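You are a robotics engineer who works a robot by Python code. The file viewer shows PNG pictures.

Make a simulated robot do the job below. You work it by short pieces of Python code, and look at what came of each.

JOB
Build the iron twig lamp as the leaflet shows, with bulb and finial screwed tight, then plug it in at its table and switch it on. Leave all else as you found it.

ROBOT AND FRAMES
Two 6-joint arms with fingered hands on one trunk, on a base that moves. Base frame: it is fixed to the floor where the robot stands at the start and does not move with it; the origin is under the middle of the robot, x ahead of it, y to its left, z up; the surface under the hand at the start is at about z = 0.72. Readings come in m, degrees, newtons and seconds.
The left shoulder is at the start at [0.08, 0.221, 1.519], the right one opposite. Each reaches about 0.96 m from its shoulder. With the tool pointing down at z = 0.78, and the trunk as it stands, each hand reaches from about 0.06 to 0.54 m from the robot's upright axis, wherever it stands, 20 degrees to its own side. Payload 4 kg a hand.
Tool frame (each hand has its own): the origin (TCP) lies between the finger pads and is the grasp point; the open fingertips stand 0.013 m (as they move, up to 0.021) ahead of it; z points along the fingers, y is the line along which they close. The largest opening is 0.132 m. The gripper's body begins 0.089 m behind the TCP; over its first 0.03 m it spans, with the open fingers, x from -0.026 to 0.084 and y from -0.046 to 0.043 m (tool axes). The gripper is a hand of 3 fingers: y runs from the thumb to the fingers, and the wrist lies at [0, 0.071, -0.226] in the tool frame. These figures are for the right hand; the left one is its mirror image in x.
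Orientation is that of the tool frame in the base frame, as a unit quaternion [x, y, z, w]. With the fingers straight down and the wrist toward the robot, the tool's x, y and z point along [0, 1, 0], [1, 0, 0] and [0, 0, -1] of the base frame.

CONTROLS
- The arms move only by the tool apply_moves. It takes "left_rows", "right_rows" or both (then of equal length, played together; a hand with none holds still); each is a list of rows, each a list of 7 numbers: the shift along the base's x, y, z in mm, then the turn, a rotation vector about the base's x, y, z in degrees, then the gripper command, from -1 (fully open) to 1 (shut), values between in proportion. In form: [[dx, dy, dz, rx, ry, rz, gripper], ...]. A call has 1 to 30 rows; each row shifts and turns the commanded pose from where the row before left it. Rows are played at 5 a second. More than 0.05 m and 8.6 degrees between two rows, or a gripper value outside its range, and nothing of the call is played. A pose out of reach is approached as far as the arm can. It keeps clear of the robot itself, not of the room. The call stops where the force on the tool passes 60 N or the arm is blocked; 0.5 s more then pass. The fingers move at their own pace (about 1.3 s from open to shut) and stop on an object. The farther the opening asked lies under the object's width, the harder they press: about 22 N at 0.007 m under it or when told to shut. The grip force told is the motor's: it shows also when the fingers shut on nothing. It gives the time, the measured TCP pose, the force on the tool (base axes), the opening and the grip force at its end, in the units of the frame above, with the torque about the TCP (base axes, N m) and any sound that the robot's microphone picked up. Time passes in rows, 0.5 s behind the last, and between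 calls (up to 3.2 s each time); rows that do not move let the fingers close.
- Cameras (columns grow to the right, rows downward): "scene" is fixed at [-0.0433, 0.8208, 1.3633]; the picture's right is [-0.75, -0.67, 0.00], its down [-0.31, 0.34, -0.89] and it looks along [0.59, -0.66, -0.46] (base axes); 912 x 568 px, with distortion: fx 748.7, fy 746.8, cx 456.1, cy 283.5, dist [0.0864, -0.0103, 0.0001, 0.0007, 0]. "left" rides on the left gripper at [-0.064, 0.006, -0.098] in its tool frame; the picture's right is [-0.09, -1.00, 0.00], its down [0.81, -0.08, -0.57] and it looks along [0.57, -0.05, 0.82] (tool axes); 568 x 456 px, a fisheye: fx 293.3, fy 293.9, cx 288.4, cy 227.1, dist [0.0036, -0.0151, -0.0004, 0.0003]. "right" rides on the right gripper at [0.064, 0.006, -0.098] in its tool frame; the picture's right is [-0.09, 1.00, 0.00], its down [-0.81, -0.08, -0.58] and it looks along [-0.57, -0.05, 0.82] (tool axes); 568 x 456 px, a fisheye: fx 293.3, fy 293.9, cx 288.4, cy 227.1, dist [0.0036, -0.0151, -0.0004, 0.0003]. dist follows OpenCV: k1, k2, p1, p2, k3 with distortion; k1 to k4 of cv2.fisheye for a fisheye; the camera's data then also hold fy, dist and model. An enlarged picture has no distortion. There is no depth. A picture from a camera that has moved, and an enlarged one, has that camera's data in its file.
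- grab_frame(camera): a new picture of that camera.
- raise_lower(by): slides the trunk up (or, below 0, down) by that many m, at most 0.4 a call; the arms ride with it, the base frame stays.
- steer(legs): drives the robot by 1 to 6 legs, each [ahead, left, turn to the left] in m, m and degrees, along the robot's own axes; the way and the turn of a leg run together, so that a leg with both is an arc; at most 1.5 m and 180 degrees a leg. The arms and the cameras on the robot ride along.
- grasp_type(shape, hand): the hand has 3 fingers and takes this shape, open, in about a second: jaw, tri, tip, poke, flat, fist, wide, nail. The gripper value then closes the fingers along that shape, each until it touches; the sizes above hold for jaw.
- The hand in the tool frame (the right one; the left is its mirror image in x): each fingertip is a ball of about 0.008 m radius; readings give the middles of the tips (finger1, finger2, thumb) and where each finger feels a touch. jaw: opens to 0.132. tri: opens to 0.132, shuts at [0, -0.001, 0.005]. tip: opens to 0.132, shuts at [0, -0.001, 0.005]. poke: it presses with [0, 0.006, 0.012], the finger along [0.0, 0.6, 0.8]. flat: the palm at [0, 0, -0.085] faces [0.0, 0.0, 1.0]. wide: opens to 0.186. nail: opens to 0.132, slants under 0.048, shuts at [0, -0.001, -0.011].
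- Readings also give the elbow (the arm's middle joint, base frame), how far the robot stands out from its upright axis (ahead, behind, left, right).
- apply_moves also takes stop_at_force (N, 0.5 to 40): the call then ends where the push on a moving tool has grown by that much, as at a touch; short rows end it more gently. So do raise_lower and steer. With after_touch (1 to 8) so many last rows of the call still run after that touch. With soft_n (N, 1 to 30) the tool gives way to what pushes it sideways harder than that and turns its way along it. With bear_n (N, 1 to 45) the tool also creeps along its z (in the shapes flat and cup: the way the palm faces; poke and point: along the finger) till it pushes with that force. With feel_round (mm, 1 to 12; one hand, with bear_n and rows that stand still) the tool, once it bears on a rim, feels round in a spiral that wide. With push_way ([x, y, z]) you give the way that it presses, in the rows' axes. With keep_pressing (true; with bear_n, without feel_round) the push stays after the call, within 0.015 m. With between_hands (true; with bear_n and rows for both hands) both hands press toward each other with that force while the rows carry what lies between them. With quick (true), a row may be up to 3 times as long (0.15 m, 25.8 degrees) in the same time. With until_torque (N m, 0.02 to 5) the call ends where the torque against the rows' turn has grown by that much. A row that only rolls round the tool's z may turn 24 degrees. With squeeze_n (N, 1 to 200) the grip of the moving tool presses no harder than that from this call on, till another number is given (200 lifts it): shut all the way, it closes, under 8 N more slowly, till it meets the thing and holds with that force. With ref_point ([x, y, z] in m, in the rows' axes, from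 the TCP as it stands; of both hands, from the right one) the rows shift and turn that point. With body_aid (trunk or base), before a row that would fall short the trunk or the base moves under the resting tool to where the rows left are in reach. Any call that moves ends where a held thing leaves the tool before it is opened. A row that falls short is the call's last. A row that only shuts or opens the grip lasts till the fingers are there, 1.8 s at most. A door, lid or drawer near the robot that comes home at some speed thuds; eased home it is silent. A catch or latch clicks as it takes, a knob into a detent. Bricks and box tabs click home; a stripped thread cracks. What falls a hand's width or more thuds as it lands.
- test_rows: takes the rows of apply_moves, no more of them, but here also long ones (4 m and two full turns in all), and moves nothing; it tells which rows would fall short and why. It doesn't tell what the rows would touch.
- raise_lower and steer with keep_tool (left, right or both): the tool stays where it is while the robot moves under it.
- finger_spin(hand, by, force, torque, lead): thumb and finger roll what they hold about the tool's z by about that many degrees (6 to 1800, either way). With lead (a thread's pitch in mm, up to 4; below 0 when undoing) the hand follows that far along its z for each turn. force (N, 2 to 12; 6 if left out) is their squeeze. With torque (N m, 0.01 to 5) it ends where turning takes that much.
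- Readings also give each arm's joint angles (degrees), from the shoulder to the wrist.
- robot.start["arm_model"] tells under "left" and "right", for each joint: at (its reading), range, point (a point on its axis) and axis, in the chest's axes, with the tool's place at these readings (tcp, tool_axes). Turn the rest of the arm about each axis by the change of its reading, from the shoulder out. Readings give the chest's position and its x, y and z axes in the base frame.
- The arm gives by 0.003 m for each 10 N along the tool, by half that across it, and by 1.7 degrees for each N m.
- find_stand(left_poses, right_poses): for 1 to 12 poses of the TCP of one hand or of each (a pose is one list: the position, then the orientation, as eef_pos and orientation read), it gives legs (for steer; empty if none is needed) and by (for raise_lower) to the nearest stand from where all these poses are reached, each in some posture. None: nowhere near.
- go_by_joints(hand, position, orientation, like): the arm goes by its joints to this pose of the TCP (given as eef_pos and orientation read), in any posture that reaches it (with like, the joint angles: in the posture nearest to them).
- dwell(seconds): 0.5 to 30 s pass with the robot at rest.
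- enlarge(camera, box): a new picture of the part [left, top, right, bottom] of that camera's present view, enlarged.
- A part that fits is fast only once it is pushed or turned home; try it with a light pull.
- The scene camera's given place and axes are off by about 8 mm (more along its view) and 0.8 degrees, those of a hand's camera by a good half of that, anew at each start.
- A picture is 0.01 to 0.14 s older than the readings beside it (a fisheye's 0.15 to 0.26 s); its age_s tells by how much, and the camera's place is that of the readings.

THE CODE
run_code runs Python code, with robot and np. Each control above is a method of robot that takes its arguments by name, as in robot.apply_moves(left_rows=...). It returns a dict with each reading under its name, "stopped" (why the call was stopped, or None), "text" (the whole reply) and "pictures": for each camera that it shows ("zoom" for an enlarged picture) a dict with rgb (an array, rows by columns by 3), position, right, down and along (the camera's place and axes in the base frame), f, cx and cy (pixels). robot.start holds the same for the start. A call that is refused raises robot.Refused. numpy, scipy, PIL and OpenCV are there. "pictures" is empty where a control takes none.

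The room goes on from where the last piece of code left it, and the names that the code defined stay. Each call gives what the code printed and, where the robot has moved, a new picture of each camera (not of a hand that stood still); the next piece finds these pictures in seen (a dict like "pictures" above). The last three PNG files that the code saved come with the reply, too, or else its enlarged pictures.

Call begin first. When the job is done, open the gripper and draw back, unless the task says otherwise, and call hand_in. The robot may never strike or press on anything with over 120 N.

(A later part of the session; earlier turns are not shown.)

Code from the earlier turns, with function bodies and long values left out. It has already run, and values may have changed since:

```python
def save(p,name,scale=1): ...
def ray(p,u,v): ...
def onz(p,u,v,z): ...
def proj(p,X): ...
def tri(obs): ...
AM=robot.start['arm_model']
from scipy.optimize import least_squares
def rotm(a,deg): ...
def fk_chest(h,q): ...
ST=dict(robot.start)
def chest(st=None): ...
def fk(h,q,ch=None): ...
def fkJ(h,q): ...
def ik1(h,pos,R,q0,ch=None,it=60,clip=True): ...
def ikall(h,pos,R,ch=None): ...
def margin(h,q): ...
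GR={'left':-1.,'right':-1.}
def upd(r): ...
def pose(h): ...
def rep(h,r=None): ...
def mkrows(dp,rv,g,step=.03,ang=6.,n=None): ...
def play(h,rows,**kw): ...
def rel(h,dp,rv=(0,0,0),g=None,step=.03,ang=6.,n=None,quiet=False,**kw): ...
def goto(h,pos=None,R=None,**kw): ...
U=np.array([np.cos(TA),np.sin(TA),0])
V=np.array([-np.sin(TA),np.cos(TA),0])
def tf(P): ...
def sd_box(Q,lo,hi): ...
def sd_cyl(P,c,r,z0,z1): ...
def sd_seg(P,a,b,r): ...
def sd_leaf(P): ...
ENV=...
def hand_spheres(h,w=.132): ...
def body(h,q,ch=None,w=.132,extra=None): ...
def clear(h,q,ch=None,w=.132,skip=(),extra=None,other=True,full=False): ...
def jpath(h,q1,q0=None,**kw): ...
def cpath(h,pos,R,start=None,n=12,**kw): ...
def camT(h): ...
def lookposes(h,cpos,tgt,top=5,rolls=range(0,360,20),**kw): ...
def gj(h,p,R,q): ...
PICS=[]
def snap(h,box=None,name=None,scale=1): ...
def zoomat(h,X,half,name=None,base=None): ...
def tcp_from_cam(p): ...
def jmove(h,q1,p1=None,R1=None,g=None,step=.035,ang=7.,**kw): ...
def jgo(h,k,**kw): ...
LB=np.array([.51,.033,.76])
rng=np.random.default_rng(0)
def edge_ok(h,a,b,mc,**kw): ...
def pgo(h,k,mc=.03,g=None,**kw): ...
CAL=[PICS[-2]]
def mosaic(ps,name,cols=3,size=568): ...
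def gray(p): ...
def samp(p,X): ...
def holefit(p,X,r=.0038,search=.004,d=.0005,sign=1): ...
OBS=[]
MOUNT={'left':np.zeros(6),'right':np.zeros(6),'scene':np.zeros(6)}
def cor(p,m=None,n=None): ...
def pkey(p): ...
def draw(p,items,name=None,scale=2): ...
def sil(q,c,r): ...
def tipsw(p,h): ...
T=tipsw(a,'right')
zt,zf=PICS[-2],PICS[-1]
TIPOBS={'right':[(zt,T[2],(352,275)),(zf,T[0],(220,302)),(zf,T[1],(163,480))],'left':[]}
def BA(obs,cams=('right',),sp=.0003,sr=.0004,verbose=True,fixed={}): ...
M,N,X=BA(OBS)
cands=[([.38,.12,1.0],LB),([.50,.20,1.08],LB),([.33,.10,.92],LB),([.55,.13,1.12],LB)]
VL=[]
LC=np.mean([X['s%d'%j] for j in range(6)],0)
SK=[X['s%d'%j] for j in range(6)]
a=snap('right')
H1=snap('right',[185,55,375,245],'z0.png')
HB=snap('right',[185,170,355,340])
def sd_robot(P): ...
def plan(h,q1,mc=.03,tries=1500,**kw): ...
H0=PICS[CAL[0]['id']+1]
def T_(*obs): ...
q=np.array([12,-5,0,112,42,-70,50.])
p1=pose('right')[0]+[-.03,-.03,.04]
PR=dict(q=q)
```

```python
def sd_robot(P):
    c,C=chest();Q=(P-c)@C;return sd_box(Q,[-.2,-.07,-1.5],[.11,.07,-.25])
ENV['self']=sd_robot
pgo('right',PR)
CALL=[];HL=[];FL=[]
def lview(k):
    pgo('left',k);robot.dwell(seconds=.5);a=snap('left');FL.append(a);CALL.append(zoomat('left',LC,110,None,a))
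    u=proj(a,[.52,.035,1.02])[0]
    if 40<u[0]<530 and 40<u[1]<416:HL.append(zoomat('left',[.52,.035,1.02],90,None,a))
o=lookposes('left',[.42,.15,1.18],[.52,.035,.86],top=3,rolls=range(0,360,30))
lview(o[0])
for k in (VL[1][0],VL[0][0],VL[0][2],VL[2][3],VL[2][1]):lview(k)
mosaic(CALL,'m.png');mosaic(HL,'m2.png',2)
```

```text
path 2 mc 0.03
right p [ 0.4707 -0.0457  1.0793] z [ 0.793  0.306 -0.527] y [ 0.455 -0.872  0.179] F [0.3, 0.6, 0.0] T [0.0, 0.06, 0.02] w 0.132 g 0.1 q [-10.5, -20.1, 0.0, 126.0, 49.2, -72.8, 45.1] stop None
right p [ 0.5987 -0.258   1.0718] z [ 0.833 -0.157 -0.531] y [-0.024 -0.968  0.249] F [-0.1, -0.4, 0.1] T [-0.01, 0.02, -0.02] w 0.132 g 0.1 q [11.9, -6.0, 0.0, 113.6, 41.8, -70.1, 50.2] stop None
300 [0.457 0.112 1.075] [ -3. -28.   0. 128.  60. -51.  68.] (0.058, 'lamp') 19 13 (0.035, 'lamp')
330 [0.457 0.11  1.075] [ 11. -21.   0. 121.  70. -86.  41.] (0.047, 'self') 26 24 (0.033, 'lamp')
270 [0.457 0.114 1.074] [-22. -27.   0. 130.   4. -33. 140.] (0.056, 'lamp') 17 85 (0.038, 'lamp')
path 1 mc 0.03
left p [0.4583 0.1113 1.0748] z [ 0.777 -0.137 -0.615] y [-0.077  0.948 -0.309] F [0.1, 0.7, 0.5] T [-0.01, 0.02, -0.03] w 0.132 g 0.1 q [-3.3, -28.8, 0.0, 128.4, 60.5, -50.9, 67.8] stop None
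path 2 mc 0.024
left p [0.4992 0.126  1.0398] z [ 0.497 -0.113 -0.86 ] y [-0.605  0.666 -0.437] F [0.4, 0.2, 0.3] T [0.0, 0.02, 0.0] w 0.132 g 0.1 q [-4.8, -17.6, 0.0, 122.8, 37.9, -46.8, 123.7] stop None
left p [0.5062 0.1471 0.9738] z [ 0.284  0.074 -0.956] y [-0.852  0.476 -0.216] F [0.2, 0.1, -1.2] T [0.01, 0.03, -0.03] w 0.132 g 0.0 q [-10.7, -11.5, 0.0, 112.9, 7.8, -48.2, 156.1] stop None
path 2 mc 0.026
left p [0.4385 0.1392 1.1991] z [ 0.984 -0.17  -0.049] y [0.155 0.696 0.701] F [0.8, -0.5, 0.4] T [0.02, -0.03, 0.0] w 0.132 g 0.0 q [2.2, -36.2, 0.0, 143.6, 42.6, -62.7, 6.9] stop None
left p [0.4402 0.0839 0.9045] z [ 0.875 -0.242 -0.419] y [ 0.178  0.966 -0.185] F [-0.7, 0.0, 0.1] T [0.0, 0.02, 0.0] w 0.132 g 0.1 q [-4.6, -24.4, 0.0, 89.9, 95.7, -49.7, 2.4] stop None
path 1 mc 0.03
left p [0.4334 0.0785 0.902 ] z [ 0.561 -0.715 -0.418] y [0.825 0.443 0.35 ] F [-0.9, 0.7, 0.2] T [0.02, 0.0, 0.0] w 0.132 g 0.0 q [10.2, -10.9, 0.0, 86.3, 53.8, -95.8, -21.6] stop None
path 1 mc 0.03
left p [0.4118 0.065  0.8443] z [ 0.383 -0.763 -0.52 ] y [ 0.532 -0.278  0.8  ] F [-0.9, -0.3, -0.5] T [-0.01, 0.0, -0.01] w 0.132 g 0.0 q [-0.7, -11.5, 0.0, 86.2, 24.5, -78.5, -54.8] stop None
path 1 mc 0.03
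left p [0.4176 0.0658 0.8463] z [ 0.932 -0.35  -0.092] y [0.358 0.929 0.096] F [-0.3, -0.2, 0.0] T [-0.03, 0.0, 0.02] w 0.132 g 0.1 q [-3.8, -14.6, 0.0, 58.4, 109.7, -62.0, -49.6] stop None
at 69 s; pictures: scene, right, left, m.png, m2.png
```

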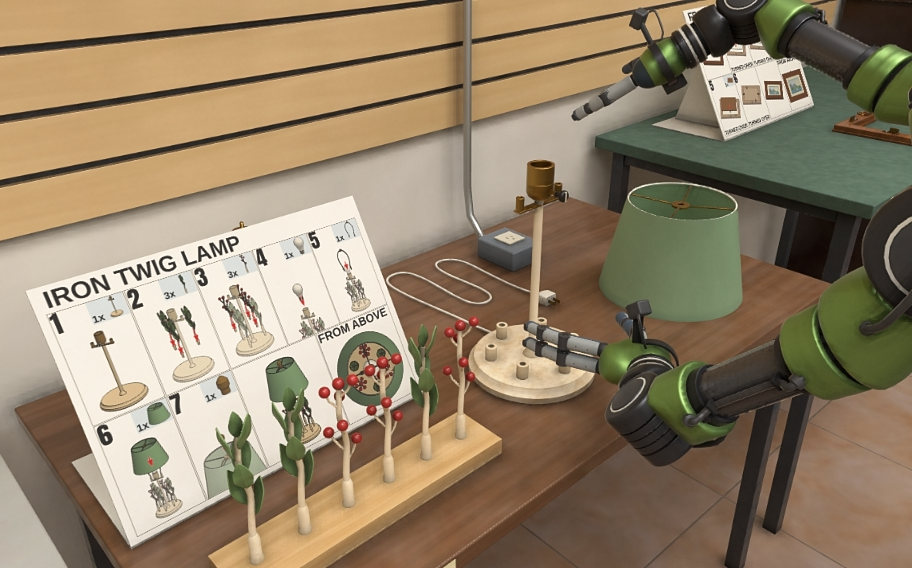

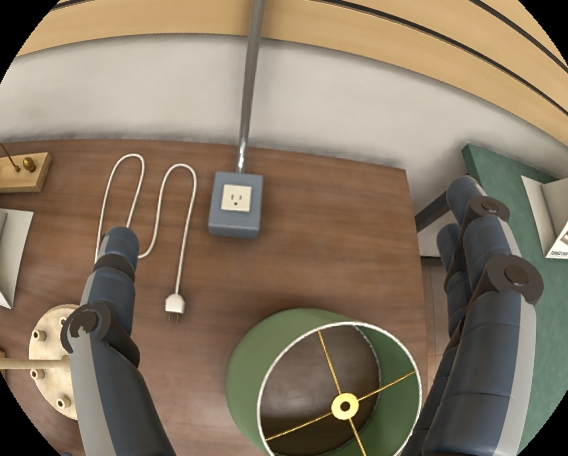

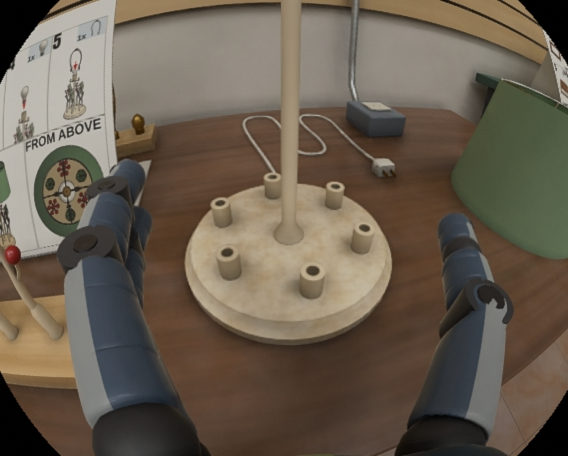

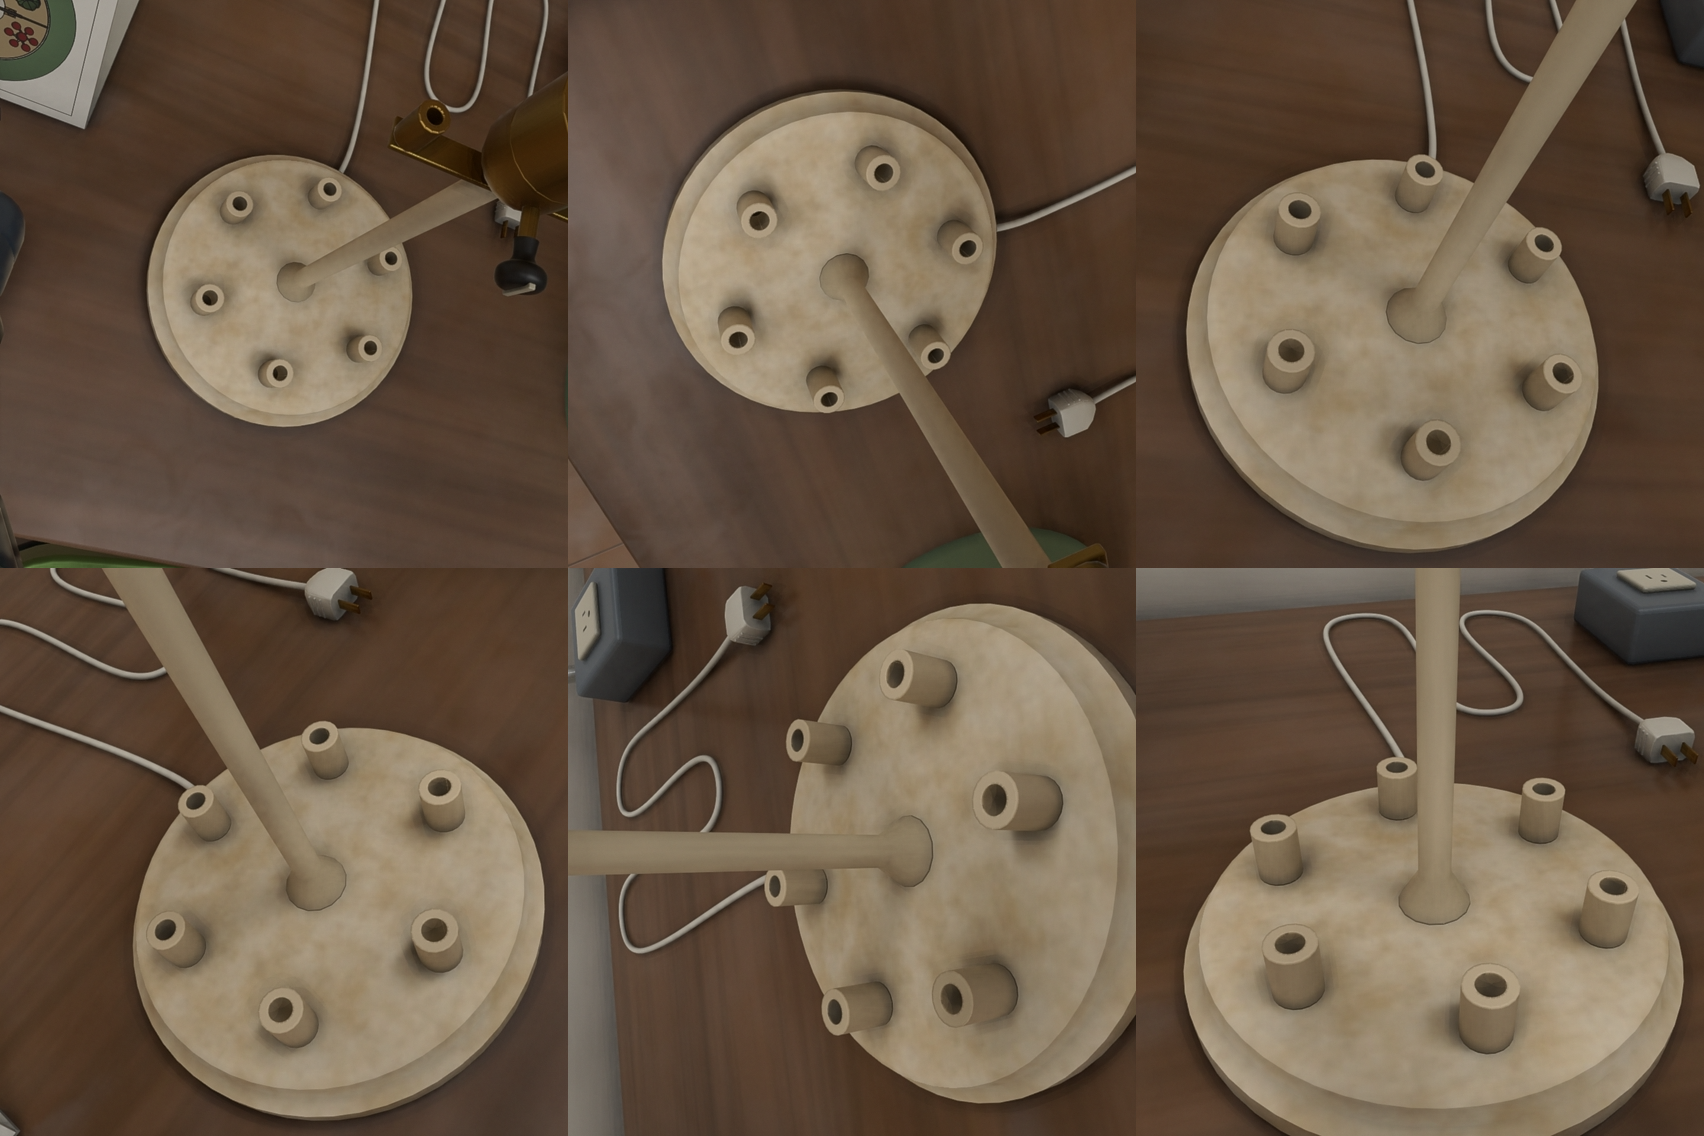

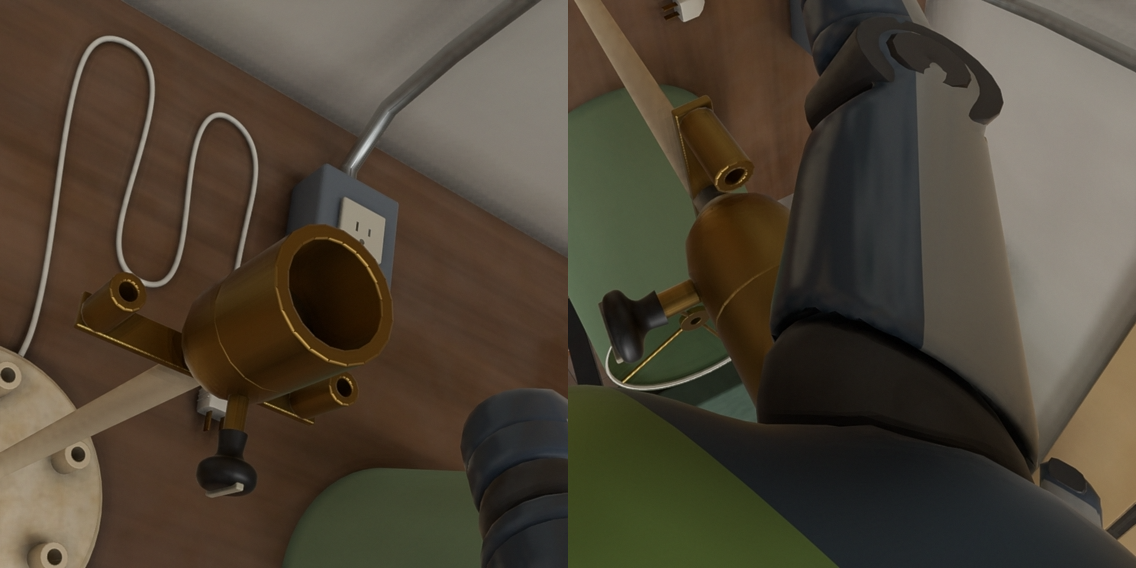

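```python
manL={0:{0:(329,188),1:(239,204),2:(210,298),3:(279,373),4:(370,348),5:(391,258)},
1:{0:(400,248),1:(316,172),2:(191,220),3:(170,340),4:(261,399),5:(367,356)},
2:{0:(287,169),1:(163,209),2:(155,350),3:(302,441),4:(427,374),5:(408,243)},
3:{0:(196,233),1:(165,362),2:(281,441),3:(434,362),4:(440,220),5:(319,169)},
4:{0:(207,319),1:(266,443),2:(384,430),3:(425,232),4:(327,106),5:(229,173)},
5:{0:(260,199),1:(137,259),2:(154,375),3:(354,417),4:(477,317),5:(407,221)}}
OBSL=[]
for i in manL:
    for j,uv in manL[i].items():
        u,s,r,c=holefit(CALL[i],onz(CALL[i],*uv,LC[2]),r=.0045,search=.0005)
        if abs(r-4.5)<.4 and np.linalg.norm(u-uv)<3:OBSL.append((CALL[i],'s%d'%j,u))
        else:print('skip',i,j,r,u-uv)
OBSH=[]
for p,j,uv in((HB,0,None),(HB,2,None),(HB,3,None),(HB,4,None),(HB,5,None)):
    u,s,r,c=holefit(cor(p),SK[j],r=.0045,search=.002);print(j,s,r,(c-SK[j])*1e3)
    if abs(r-4.5)<.3:OBSH.append((p,'s%d'%j,u))
def addhole(L,p,nm,uv,z,r,d=.0004,search=.0005,tol=.4):
    q=cor(p);u,s,rr,c=holefit(q,onz(q,*uv,z),r=r,search=search,d=d);print(nm,p['cam'],(u-uv).round(1),round(s,2),round(rr,2),c)
    L.append((p,nm,u if abs(rr-r*1e3)<tol and np.linalg.norm(u-uv)<6 else np.array(uv,float)))
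for p,nm,uv in((H1,'slR',(468,410)),(H1,'slL',(95,231)),(H0,'slR',(412,385)),(HL[0],'slL',(129,290)),(HL[0],'slR',(345,388)),(HL[1],'slL',(734-568,175)),(CALL[0],'slL',(434,116))):
    addhole(OBSH,p,nm,uv,1.005,.0027)
a=snap('left');T=tipsw(a,'left');ims=[];ZT=[]
M,N,X=BA(OBS+OBSL+OBSH,cams=('right','left'))
for k in X:print(k,X[k])
MOUNT.update(M)
for t_ in (T[2],T[0]):
    z=zoomat('left',t_,50,None,cor(a));it=[];ZT.append(z)
    for c in T:it+=[(cor(z),sil(cor(z),c,.008),(0,255,0))]
    ims.append(draw(z,it,None,1))
mosaic(ims,'m.png',2)
print([proj(cor(ZT[0]),T[2]),proj(cor(ZT[1]),T[:2])])
```

```text
0 1.1833921347636847 4.683771458184739 [2.0768 1.0512 0.    ]
2 1.11690874787188 4.750401331673561 [1.3826 1.2301 0.    ]
3 1.172587892500629 4.705926105894719 [1.2759 0.9474 0.    ]
4 1.1888969410002228 4.673716907859799 [1.5234 0.6845 0.    ]
5 1.2130460079907448 4.683621980522041 [1.8392 0.7011 0.    ]
slR right [0.4 1.8] 1.26 2.9 [ 0.5167 -0.0034  1.005 ]
slL right [0.1 0.5] 1.25 2.92 [0.5246 0.074  1.005 ]
slR right [-0.8  0.2] 1.24 2.79 [ 0.5165 -0.0028  1.005 ]
slL left [-1.2  1.2] 1.25 2.88 [0.5238 0.0632 1.005 ]
slR left [-1.3 -0.8] 1.27 2.74 [ 0.515 -0.015  1.005]
slL left [0.2 1.2] 1.19 2.83 [0.5248 0.0576 1.005 ]
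slL left [ 0.4 -0. ] 1.25 2.82 [0.5238 0.0632 1.005 ]
right mm [ 1.7118 -8.386   6.7762] deg [ 0.2859  0.0585 -0.1361] sd [0.31 0.29 0.72] [0.05 0.05 0.06]
left mm [-5.4194 -1.6713  2.0528] deg [ 0.0452  0.4066 -0.6455] sd [0.28 0.31 0.69] [0.05 0.04 0.07]
norm rms [0.9, 0.33, 0.45, 0.3, 0.29, 0.22, 0.36, 0.5, 0.24, 0.2, 0.25, 0.28, 0.99, 0.32, 0.74, 0.36, 0.27, 1.42, 1.0, 1.23]
pose noise mm [('l', [-0.2, -0.1, -0.3]), ('l', [-1.2, 0.1, -0.9]), ('l', [1.3, -0.4, 0.3]), ('l', [-0.0, -0.4, -0.1]), ('l', [-0.4, 1.3, -0.7]), ('l', [0.7, 0.4, 0.4]), ('r', [0.2, -0.1, 0.3]), ('r', [0.2, 0.4, -0.1]), ('r', [1.0, -0.1, 1.0]), ('r', [-0.5, 0.5, 0.1]), ('r', [-0.5, -0.9, -0.3]), ('r', [-0.1, -0.1, 0.1]), ('r', [-0.1, -0.0, 0.0])]
s0 [0.5816 0.0276 0.768 ]
s1 [0.5551 0.0858 0.768 ]
s2 [0.4914 0.092  0.7679]
s3 [0.4542 0.0398 0.768 ]
s4 [ 0.4807 -0.0185  0.7681]
s5 [ 0.5445 -0.0246  0.7681]
slL [0.5216 0.0716 1.0079]
slR [ 0.5143 -0.0046  1.0078]
[array([[243.0984, 280.0962]]), array([[331.7192, 313.6772],
       [382.75  , 509.3686]])]
at 69 s; pictures: m.png
```

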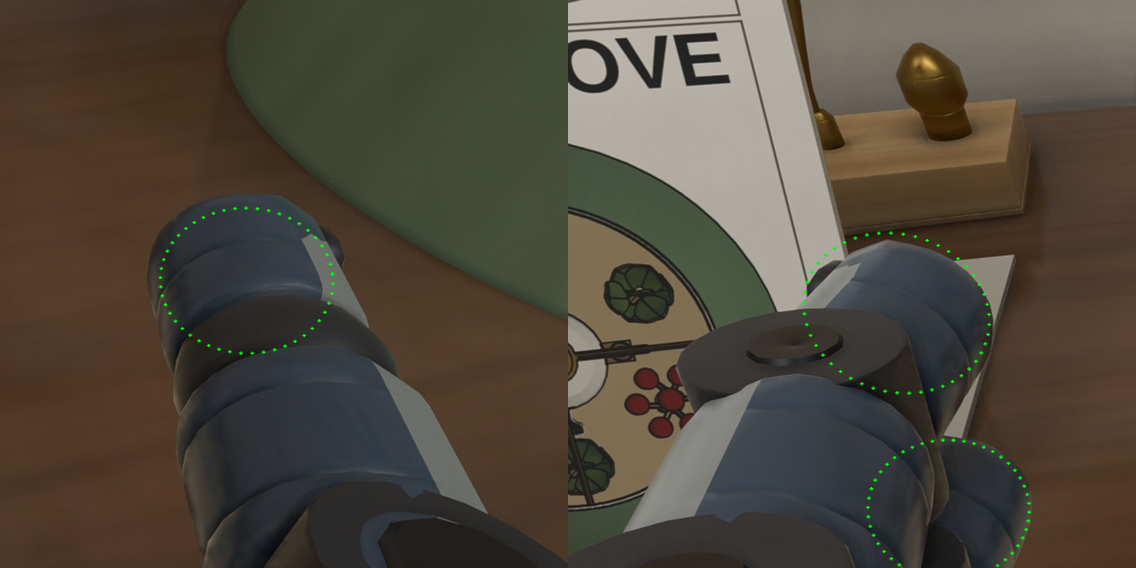

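```python
SK=[X['s%d'%j] for j in range(6)];LC=np.mean(SK,0);SLL,SLR=X['slL'],X['slR'];print(LC)
def Rside(h,head,pitch,roll=0):
    hd=np.radians(head);p=np.radians(pitch)
    z=np.array([np.cos(hd)*np.cos(p),np.sin(hd)*np.cos(p),-np.sin(p)]);up=np.array([np.cos(hd)*np.sin(p),np.sin(hd)*np.sin(p),np.cos(p)])
    x=up if h=='right' else -up
    return rotm(z,roll)@np.stack([x,np.cross(z,x),z],1)
def cands(h,p,R,show=True,**kw):
    out=[];qc=np.array(ST[h+'_joint angles'])
    for q in ikall(h,p,R,kw.get('ch')):out.append(dict(p=np.array(p,float),R=R,q=q,c=clear(h,q,**kw),m=round(margin(h,q)),d=round(np.abs(q-qc).max())))
    out.sort(key=lambda o:o['d'])
    if show:
        for o in out:print('  ',o['q'].round(),o['c'],o['m'],o['d'])
    return out
k1=cands('left',[.37,.27,.85],Rside('left',-5,10))[0]
pgo('left',k1);robot.dwell(seconds=.5)
A1=snap('left');Z1=snap('left',[170,60,420,350],'z0.png')
k2=cands('left',[.38,.45,.85],Rside('left',-5,10))[0]
pgo('left',k2);robot.dwell(seconds=.5)
A2=snap('left');Z2=snap('left',[130,60,450,370],'z1.png')
save(A1,'a1.png',1.5)
```

```text
[0.5179 0.0337 0.768 ]
   [ 61. -16.   0.  63.  73. -97. -38.] (0.008, 'self') 18 65
   [  61.  -16.    0.   63. -107.   97.  142.] (0.008, 'self') 18 217
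path 2 mc 0.006
left p [0.3849 0.1561 0.8316] z [ 0.965 -0.173 -0.199] y [ 0.164  0.985 -0.062] F [0.3, 0.5, 0.3] T [-0.02, 0.03, -0.01] w 0.132 g 0.1 q [23.9, -19.8, 0.0, 61.1, 97.6, -74.8, -38.7] stop None
left p [0.3695 0.2692 0.8496] z [ 0.98  -0.088 -0.179] y [ 0.089  0.996 -0.004] F [-0.2, -0.4, -0.5] T [-0.01, 0.0, 0.02] w 0.132 g 0.1 q [62.4, -16.5, 0.0, 64.0, 72.1, -97.8, -38.2] stop None
   [  75.   14.    0.   30.   62. -104.  -46.] (0.061, 'twigs') 11 34
   [  75.   14.    0.   30. -118.  104.  134.] (0.061, 'twigs') 11 202
path 1 mc 0.001
left p [0.3805 0.4505 0.8511] z [ 0.982 -0.083 -0.172] y [0.085 0.996 0.004] F [0.4, -1.0, 0.3] T [0.02, 0.0, -0.01] w 0.132 g 0.0 q [75.3, 12.2, 0.0, 32.4, 62.0, -105.1, -45.0] stop None
at 75 s; pictures: scene, left, z0.png, z1.png, a1.png
```

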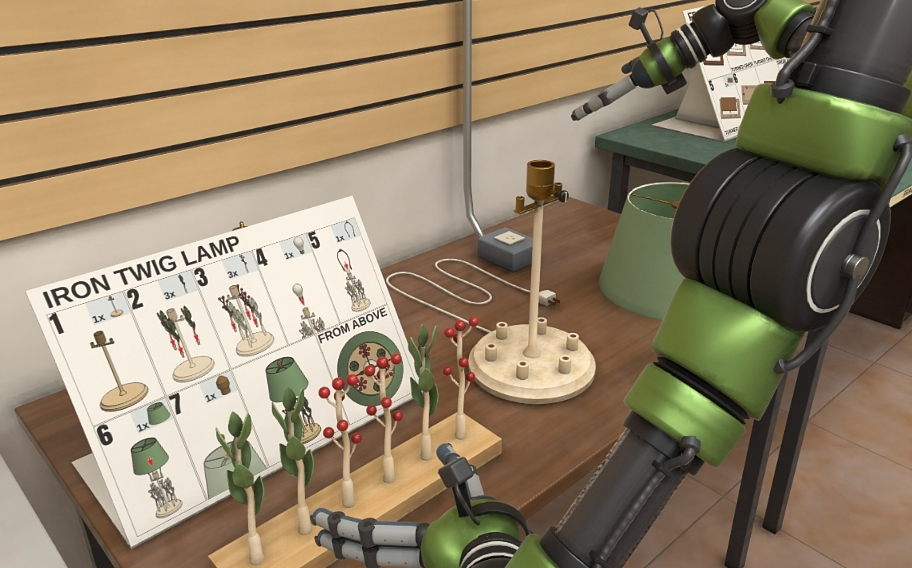

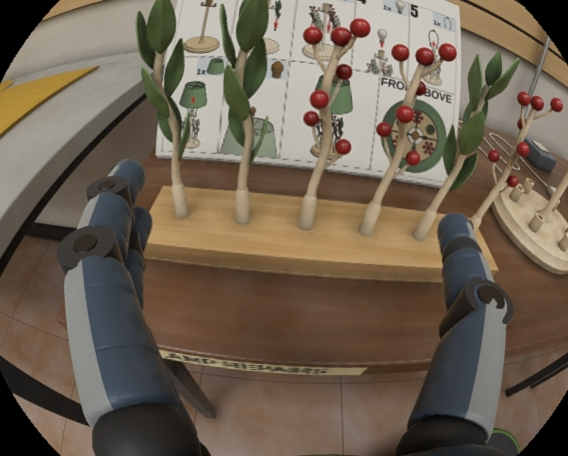

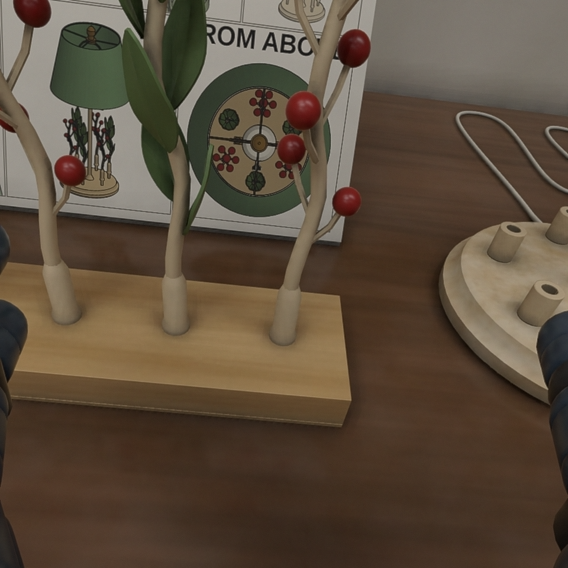

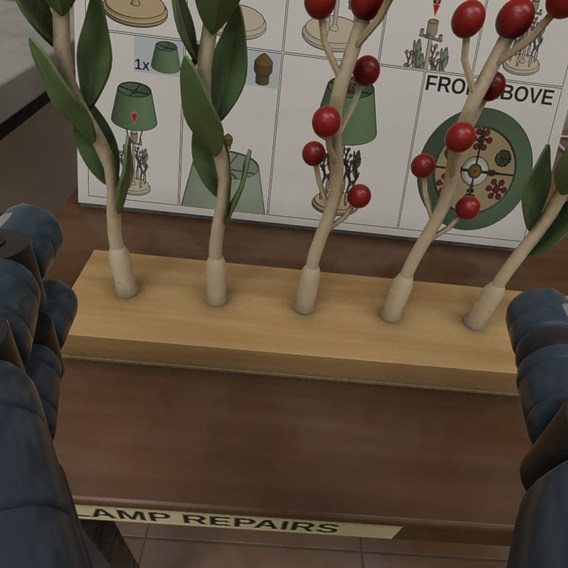

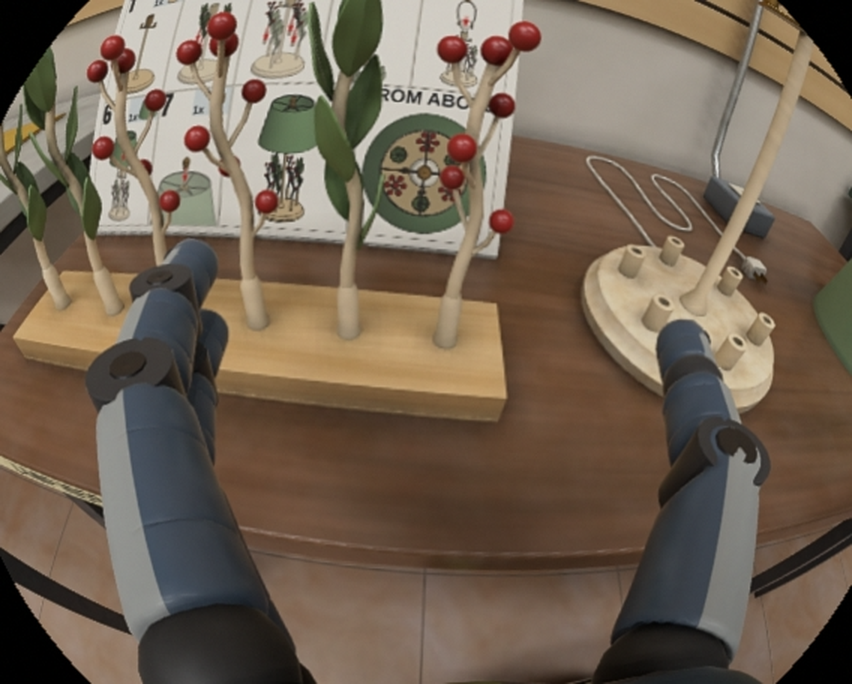

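```python
SB=snap('scene',[450,300,610,400]);SH=snap('scene',[490,150,590,220]);SW=snap('scene',[300,305,520,520],'z0.png');SW2=snap('scene',[190,380,410,568],'z1.png')
OBSS=[]
for j in range(6):
    u,s,r,c=holefit(SB,SK[j],r=.0045,search=.03 if j==0 else .002) if j==0 else holefit(SB,SK[j]+off,r=.0045,search=.004)
    if j==0:off=c-SK[0]
    print(j,u,round(s,2),round(r,2),(c-SK[j])*1e3);OBSS.append((SB,'s%d'%j,u))
save(SH,'z2.png')
```

```text
0 [296.7819 141.5891] 1.15 4.72 [ -2.4851 -10.7718   0.    ]
1 [235.0211 262.5746] 1.14 4.73 [-2.9705 -9.4678  0.    ]
2 [415.1231 363.568 ] 1.14 4.75 [-3.3675 -8.9943  0.    ]
3 [657.3193 331.8238] 1.14 4.7 [-3.3501 -9.5277  0.    ]
4 [700.7159 204.1588] 1.14 4.73 [ -2.9653 -10.859    0.    ]
5 [520.6166 114.651 ] 1.16 4.71 [ -2.4814 -11.4922   0.    ]
at 75 s; pictures: z0.png, z1.png, z2.png
```

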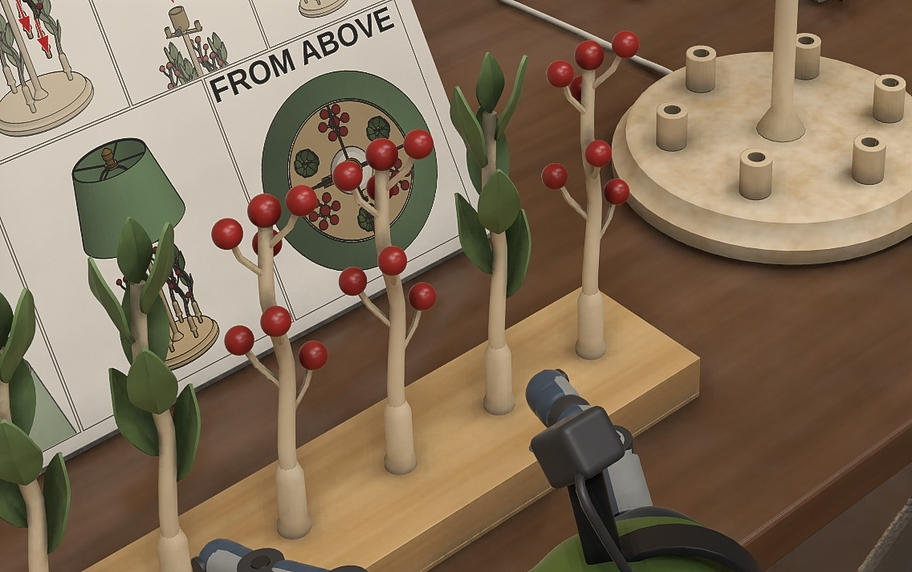

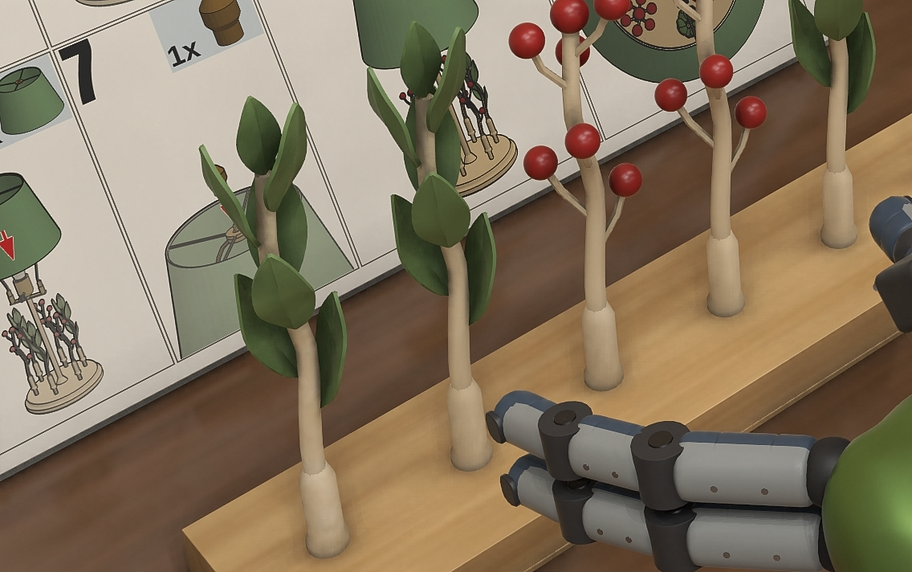

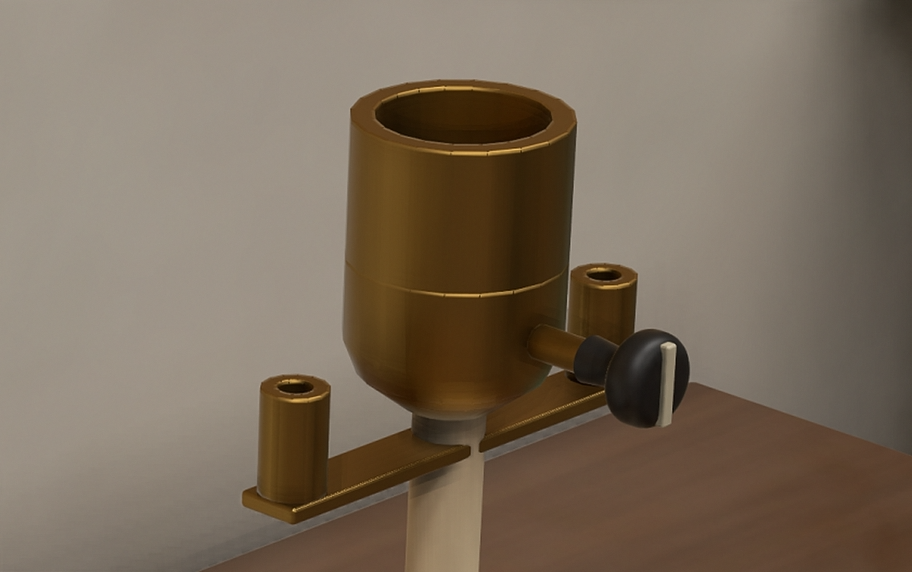

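```python
from scipy import ndimage as ndi
def berries(p,amin=25):
    im=p['rgb'].astype(float);m=(im[...,0]>1.9*im[...,1]+8)&(im[...,0]>1.7*im[...,2])&(im[...,0]>30)
    m=ndi.binary_fill_holes(ndi.binary_closing(m,iterations=1));l,n=ndi.label(m);out=[]
    for i in range(1,n+1):
        y,x=np.nonzero(l==i)
        if len(x)<amin:continue
        ev=np.linalg.eigvalsh(np.cov(x,y));fill=len(x)/(4*np.pi*np.sqrt(ev[0]*ev[1]))
        if fill>.985 and ev[1]/ev[0]<1.7:out.append((x.mean(),y.mean(),np.sqrt(len(x)/np.pi)))
    return np.array(out)
OBSS+=[(SH,'slL',np.array([294,386.])),(SH,'slR',np.array([603,274.]))]
fx={k:X[k] for k in X}
M,N,_=BA(OBSS,cams=('scene',),fixed=fx) if False else (None,None,None)
def fitscene(obs,pts):
    f=lambda m:np.concatenate([(proj(cor(p,m),pts[n])[0]-u)/p['f']/.0006 for p,n,u in obs]+[m/np.array([.01]*3+[.015]*3)])
    s=least_squares(f,MOUNT['scene'],x_scale=1e-3,loss='soft_l1');print('scene',s.x[:3]*1e3,np.degrees(s.x[3:]),np.abs(s.fun).max());MOUNT['scene']=s.x
fitscene(OBSS,fx)
bs=berries(SW,150);BER=[]
for u,v,r in bs:
    ob=[(SW,u,v)]
    for p in (A1,A2):
        best=None
        for u2,v2,r2 in berries(p):
            P,e=T_((SW,u,v),(p,u2,v2))
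            rad1=r/SW['f']*((P-SW['position'])@SW['along']);rad2=r2/293*np.linalg.norm(P-cor(p)['position'])
            if e[0]<1.6 and .43<P[0]<.53 and abs(rad1-rad2)<.001 and (best is None or e[0]<best[0]):best=(e[0],u2,v2)
        if best:ob.append((p,best[1],best[2]))
    if len(ob)>1:
        P,e=T_(*ob);BER.append((P,ob));print(round(u),round(v),P,e,round(r/SW['f']*((P-SW['position'])@SW['along'])*1e3,1))
```

```text
scene [ 0.8028 -3.8202 -0.0208] [-0.3179 -0.4476  0.25  ] 0.5208340767641552
598 153 [0.4561 0.2586 0.8693] [0.6, 0.6] 5.9
348 175 [0.4841 0.3805 0.9073] [1.0, 0.5, 0.6] 5.9
555 176 [0.4856 0.2561 0.8426] [0.7, 0.7] 5.8
616 191 [0.4686 0.232  0.8294] [0.8, 0.8] 5.8
227 233 [0.5155 0.4252 0.8902] [5.4, 12.7, 16.5] 6.2
392 261 [0.4682 0.3733 0.8689] [1.2, 0.6, 0.7] 5.9
352 281 [0.4952 0.3723 0.8435] [0.7, 0.7] 5.8
422 296 [0.4805 0.3467 0.829 ] [1.1, 0.5, 0.6] 5.9
276 321 [0.4727 0.4316 0.8691] [0.8, 0.8] 5.9
239 340 [0.5023 0.429  0.8424] [0.8, 0.8] 5.9
313 355 [0.4862 0.4045 0.8287] [1.1, 0.6, 0.5] 5.9
at 75 s; pictures: none, as the robot has not moved
```

```python
OBSB=[]
for i,(P,ob) in enumerate(BER):
    if max(T_(*ob)[1])<2:
        for p,u,v in ob:OBSB.append((p,'b%d'%i,np.array([u,v])))
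M,N,X=BA(OBS+OBSL+OBSH+OBSS+OBSB,cams=('right','left','scene'),sp=.0006,sr=.0006)
MOUNT.update(M);SK=[X['s%d'%j] for j in range(6)];LC=np.mean(SK,0);SLL,SLR=X['slL'],X['slR'];print(LC,SLL,SLR)
feet={1:[(SW2,327,540),(Z2,125,290)],2:[(SW2,471,455),(Z2,217,299)],3:[(SW2,603,375),(SW,294,524),(Z2,305,308)],4:[(SW,401,461),(Z2,391,316),(Z1,66,314)],5:[(SW,499,403),(Z2,475,324),(Z1,176,326)],6:[(SW,590,349),(Z1,283,337)]}
tops={1:[(SW2,316,466),(Z2,118,245)],2:[(SW2,463,383),(Z2,217,256)],3:[(SW,290,464),(Z2,311,264)],4:[(SW,397,401),(Z2,405,275),(Z1,53,259)],5:[(SW,498,343),(Z2,496,283),(Z1,174,273)],6:[(SW,590,290),(Z1,291,285)]}
FOOT={}
for k in feet:
    a,e=T_(*feet[k]);b,e2=T_(*tops[k]);FOOT[k]=a;print(k,a,e,b,e2)
print('top berries',T_((SW,589,54),(A1,497/1.5,50/1.5)),T_((SW,382,154),(A2,425,56)),T_((SW,264,210),(A2,342,37)))
print('leaf top',T_((SW,487,53),(A2,498,53)))
print('lowest leaf base',T_((SW,509,296),(Z1,186,232)),'lowest berry branch',T_((SW,601,238),(Z1,316,238)))
print('stem t5',T_((SW,497,300),(Z1,176,230)))
```

```text
right mm [ 1.232  -8.484   7.0894] deg [ 0.2753  0.1252 -0.083 ] sd [0.37 0.33 0.59] [0.05 0.05 0.06]
left mm [-5.4675 -1.5793  2.4444] deg [ 0.0369  0.3954 -0.5635] sd [0.39 0.38 0.58] [0.05 0.04 0.06]
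scene mm [ 0.8415 -7.0655  2.3753] deg [-0.4866 -0.4366  0.2948] sd [1.14 1.23 1.66] [0.06 0.06 0.05]
norm rms [0.75, 0.24, 0.26, 0.17, 0.13, 0.15, 0.32, 0.23, 0.15, 0.14, 0.29, 0.28, 0.84, 0.27, 0.66, 0.46, 0.27, 0.34, 0.19, 0.17, 0.26, 0.21, 1.27, 0.58, 0.87]
pose noise mm [('l', [-0.5, 0.1, -0.1]), ('l', [-0.0, -0.1, -0.3]), ('l', [-0.3, -0.1, -0.4]), ('l', [-1.2, 0.1, -0.8]), ('l', [1.3, -0.6, 0.4]), ('l', [0.1, -0.5, -0.1]), ('l', [-0.0, 1.2, -0.9]), ('l', [0.9, 0.6, 0.6]), ('r', [0.3, -0.0, 0.5]), ('r', [0.4, 0.4, -0.1]), ('r', [1.0, -0.3, 1.2]), ('r', [-0.7, 0.5, 0.2]), ('r', [-0.4, -0.9, -0.4]), ('r', [-0.2, -0.2, 0.2]), ('r', [-0.3, 0.0, 0.0])]
[0.5179 0.0337 0.7681] [0.5214 0.0716 1.0078] [ 0.5142 -0.0043  1.0076]
1 [0.4987 0.5367 0.7457] [0.2, 0.2] [0.4995 0.5355 0.78  ] [0.5, 0.5]
2 [0.4951 0.4778 0.7431] [0.1, 0.1] [0.4942 0.4776 0.779 ] [0.4, 0.4]
3 [0.491  0.4188 0.7416] [0.2, 0.5, 0.7] [0.4848 0.4223 0.7831] [0.4, 0.4]
4 [0.4815 0.3629 0.7457] [0.6, 1.0, 0.5] [0.4828 0.3632 0.7801] [0.5, 0.7, 1.0]
5 [0.476  0.3052 0.7451] [0.8, 0.9, 0.1] [0.4775 0.3054 0.7798] [0.8, 0.7, 0.3]
6 [0.4721 0.2472 0.7433] [0.2, 0.2] [0.4712 0.2482 0.7804] [0.3, 0.3]
top berries (array([0.4718, 0.2471, 0.9095]), [0.1, 0.1]) (array([0.4824, 0.3626, 0.9097]), [0.0, 0.0]) (array([0.4893, 0.4193, 0.9089]), [0.1, 0.1])
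leaf top (array([0.4792, 0.3035, 0.9326]), [0.2, 0.2])
lowest leaf base (array([0.4746, 0.2992, 0.8052]), [0.7, 0.7]) lowest berry branch (array([0.4704, 0.2411, 0.8081]), [1.1, 1.1])
stem t5 (array([0.4777, 0.3039, 0.804 ]), [0.6, 0.6])
at 75 s; pictures: none, as the robot has not moved
```

```python
TW={k:np.array([.4715,.2474,.744])+(6-k)*.058*V for k in range(1,7)};print(TW)
def sd_robot(P):
    c,C=chest();Q=(P-c)@C;return sd_box(Q,[-.2,-.06,-1.5],[.08,.06,-.25])+.02
ENV['self']=sd_robot
ims=[]
def grip(h,g,n=1,**kw):
    r=play(h,[[0,0,0,0,0,0,float(g)]]*n,**kw);return r
def shape(h,s):
    r=upd(robot.grasp_type(shape=s,hand=h));GR[h]=-1.;return r
for s in('jaw','tri','tip','nail'):
    shape('left',s)
    for g in (0,.5,.8):
        grip('left',g);print(s,g,ST['left_width'],ST['left_fingertips'])
    ims.append(snap('left'));ims.append(zoomat('scene',pose('left')[0]-pose('left')[1][:,2]*.04,70))
shape('left','jaw')
mosaic(ims,'m.png',4,450)
```

```text
{1: array([0.4993, 0.5361, 0.744 ]), 2: array([0.4937, 0.4783, 0.744 ]), 3: array([0.4882, 0.4206, 0.744 ]), 4: array([0.4826, 0.3629, 0.744 ]), 5: array([0.4771, 0.3051, 0.744 ]), 6: array([0.4715, 0.2474, 0.744 ])}
jaw 0 0.0654 [[-0.0114, 0.0412, 0.0048], [0.0117, 0.0406, 0.0061], [0.0006, -0.042, 0.0046]]
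jaw 0.5 0.0316 [[-0.0116, 0.0238, 0.0046], [0.0123, 0.0226, 0.0047], [-0.0001, -0.0237, 0.0045]]
jaw 0.8 0.0116 [[-0.0118, 0.0132, 0.0048], [0.0124, 0.0129, 0.0045], [0.0, -0.0146, 0.0042]]
tri 0 0.0647 [[-0.012, 0.0407, 0.006], [0.0121, 0.0414, 0.005], [0.0001, -0.0406, 0.0044]]
tri 0.5 0.0322 [[-0.0121, 0.0241, 0.0055], [0.0122, 0.0235, 0.0045], [0.0001, -0.0244, 0.0043]]
tri 0.8 0.0129 [[-0.0124, 0.0143, 0.0057], [0.0127, 0.0144, 0.0049], [0.0001, -0.0149, 0.0039]]
tip 0 0.0652 [[-0.0113, 0.0403, 0.0054], [0.0124, 0.0402, 0.0052], [0.0004, -0.0418, 0.0046]]
tip 0.5 0.0332 [[-0.0114, 0.0228, 0.0051], [0.012, 0.0237, 0.0053], [0.0, -0.0252, 0.0042]]
tip 0.8 0.0145 [[-0.012, 0.0151, 0.005], [0.0119, 0.0144, 0.0062], [0.0002, -0.0167, 0.0042]]
nail 0 0.0664 [[-0.0121, 0.0377, 0.002], [0.0112, 0.0395, 0.0012], [-0.0002, -0.0403, 0.0009]]
nail 0.5 0.0314 [[-0.0121, 0.0232, -0.011], [0.0124, 0.0236, -0.0123], [-0.0006, -0.0226, -0.0134]]
nail 0.8 0.0135 [[-0.0119, 0.014, -0.0108], [0.0113, 0.0145, -0.0118], [-0.0007, -0.0138, -0.0122]]
at 98 s; pictures: scene, m.png
```

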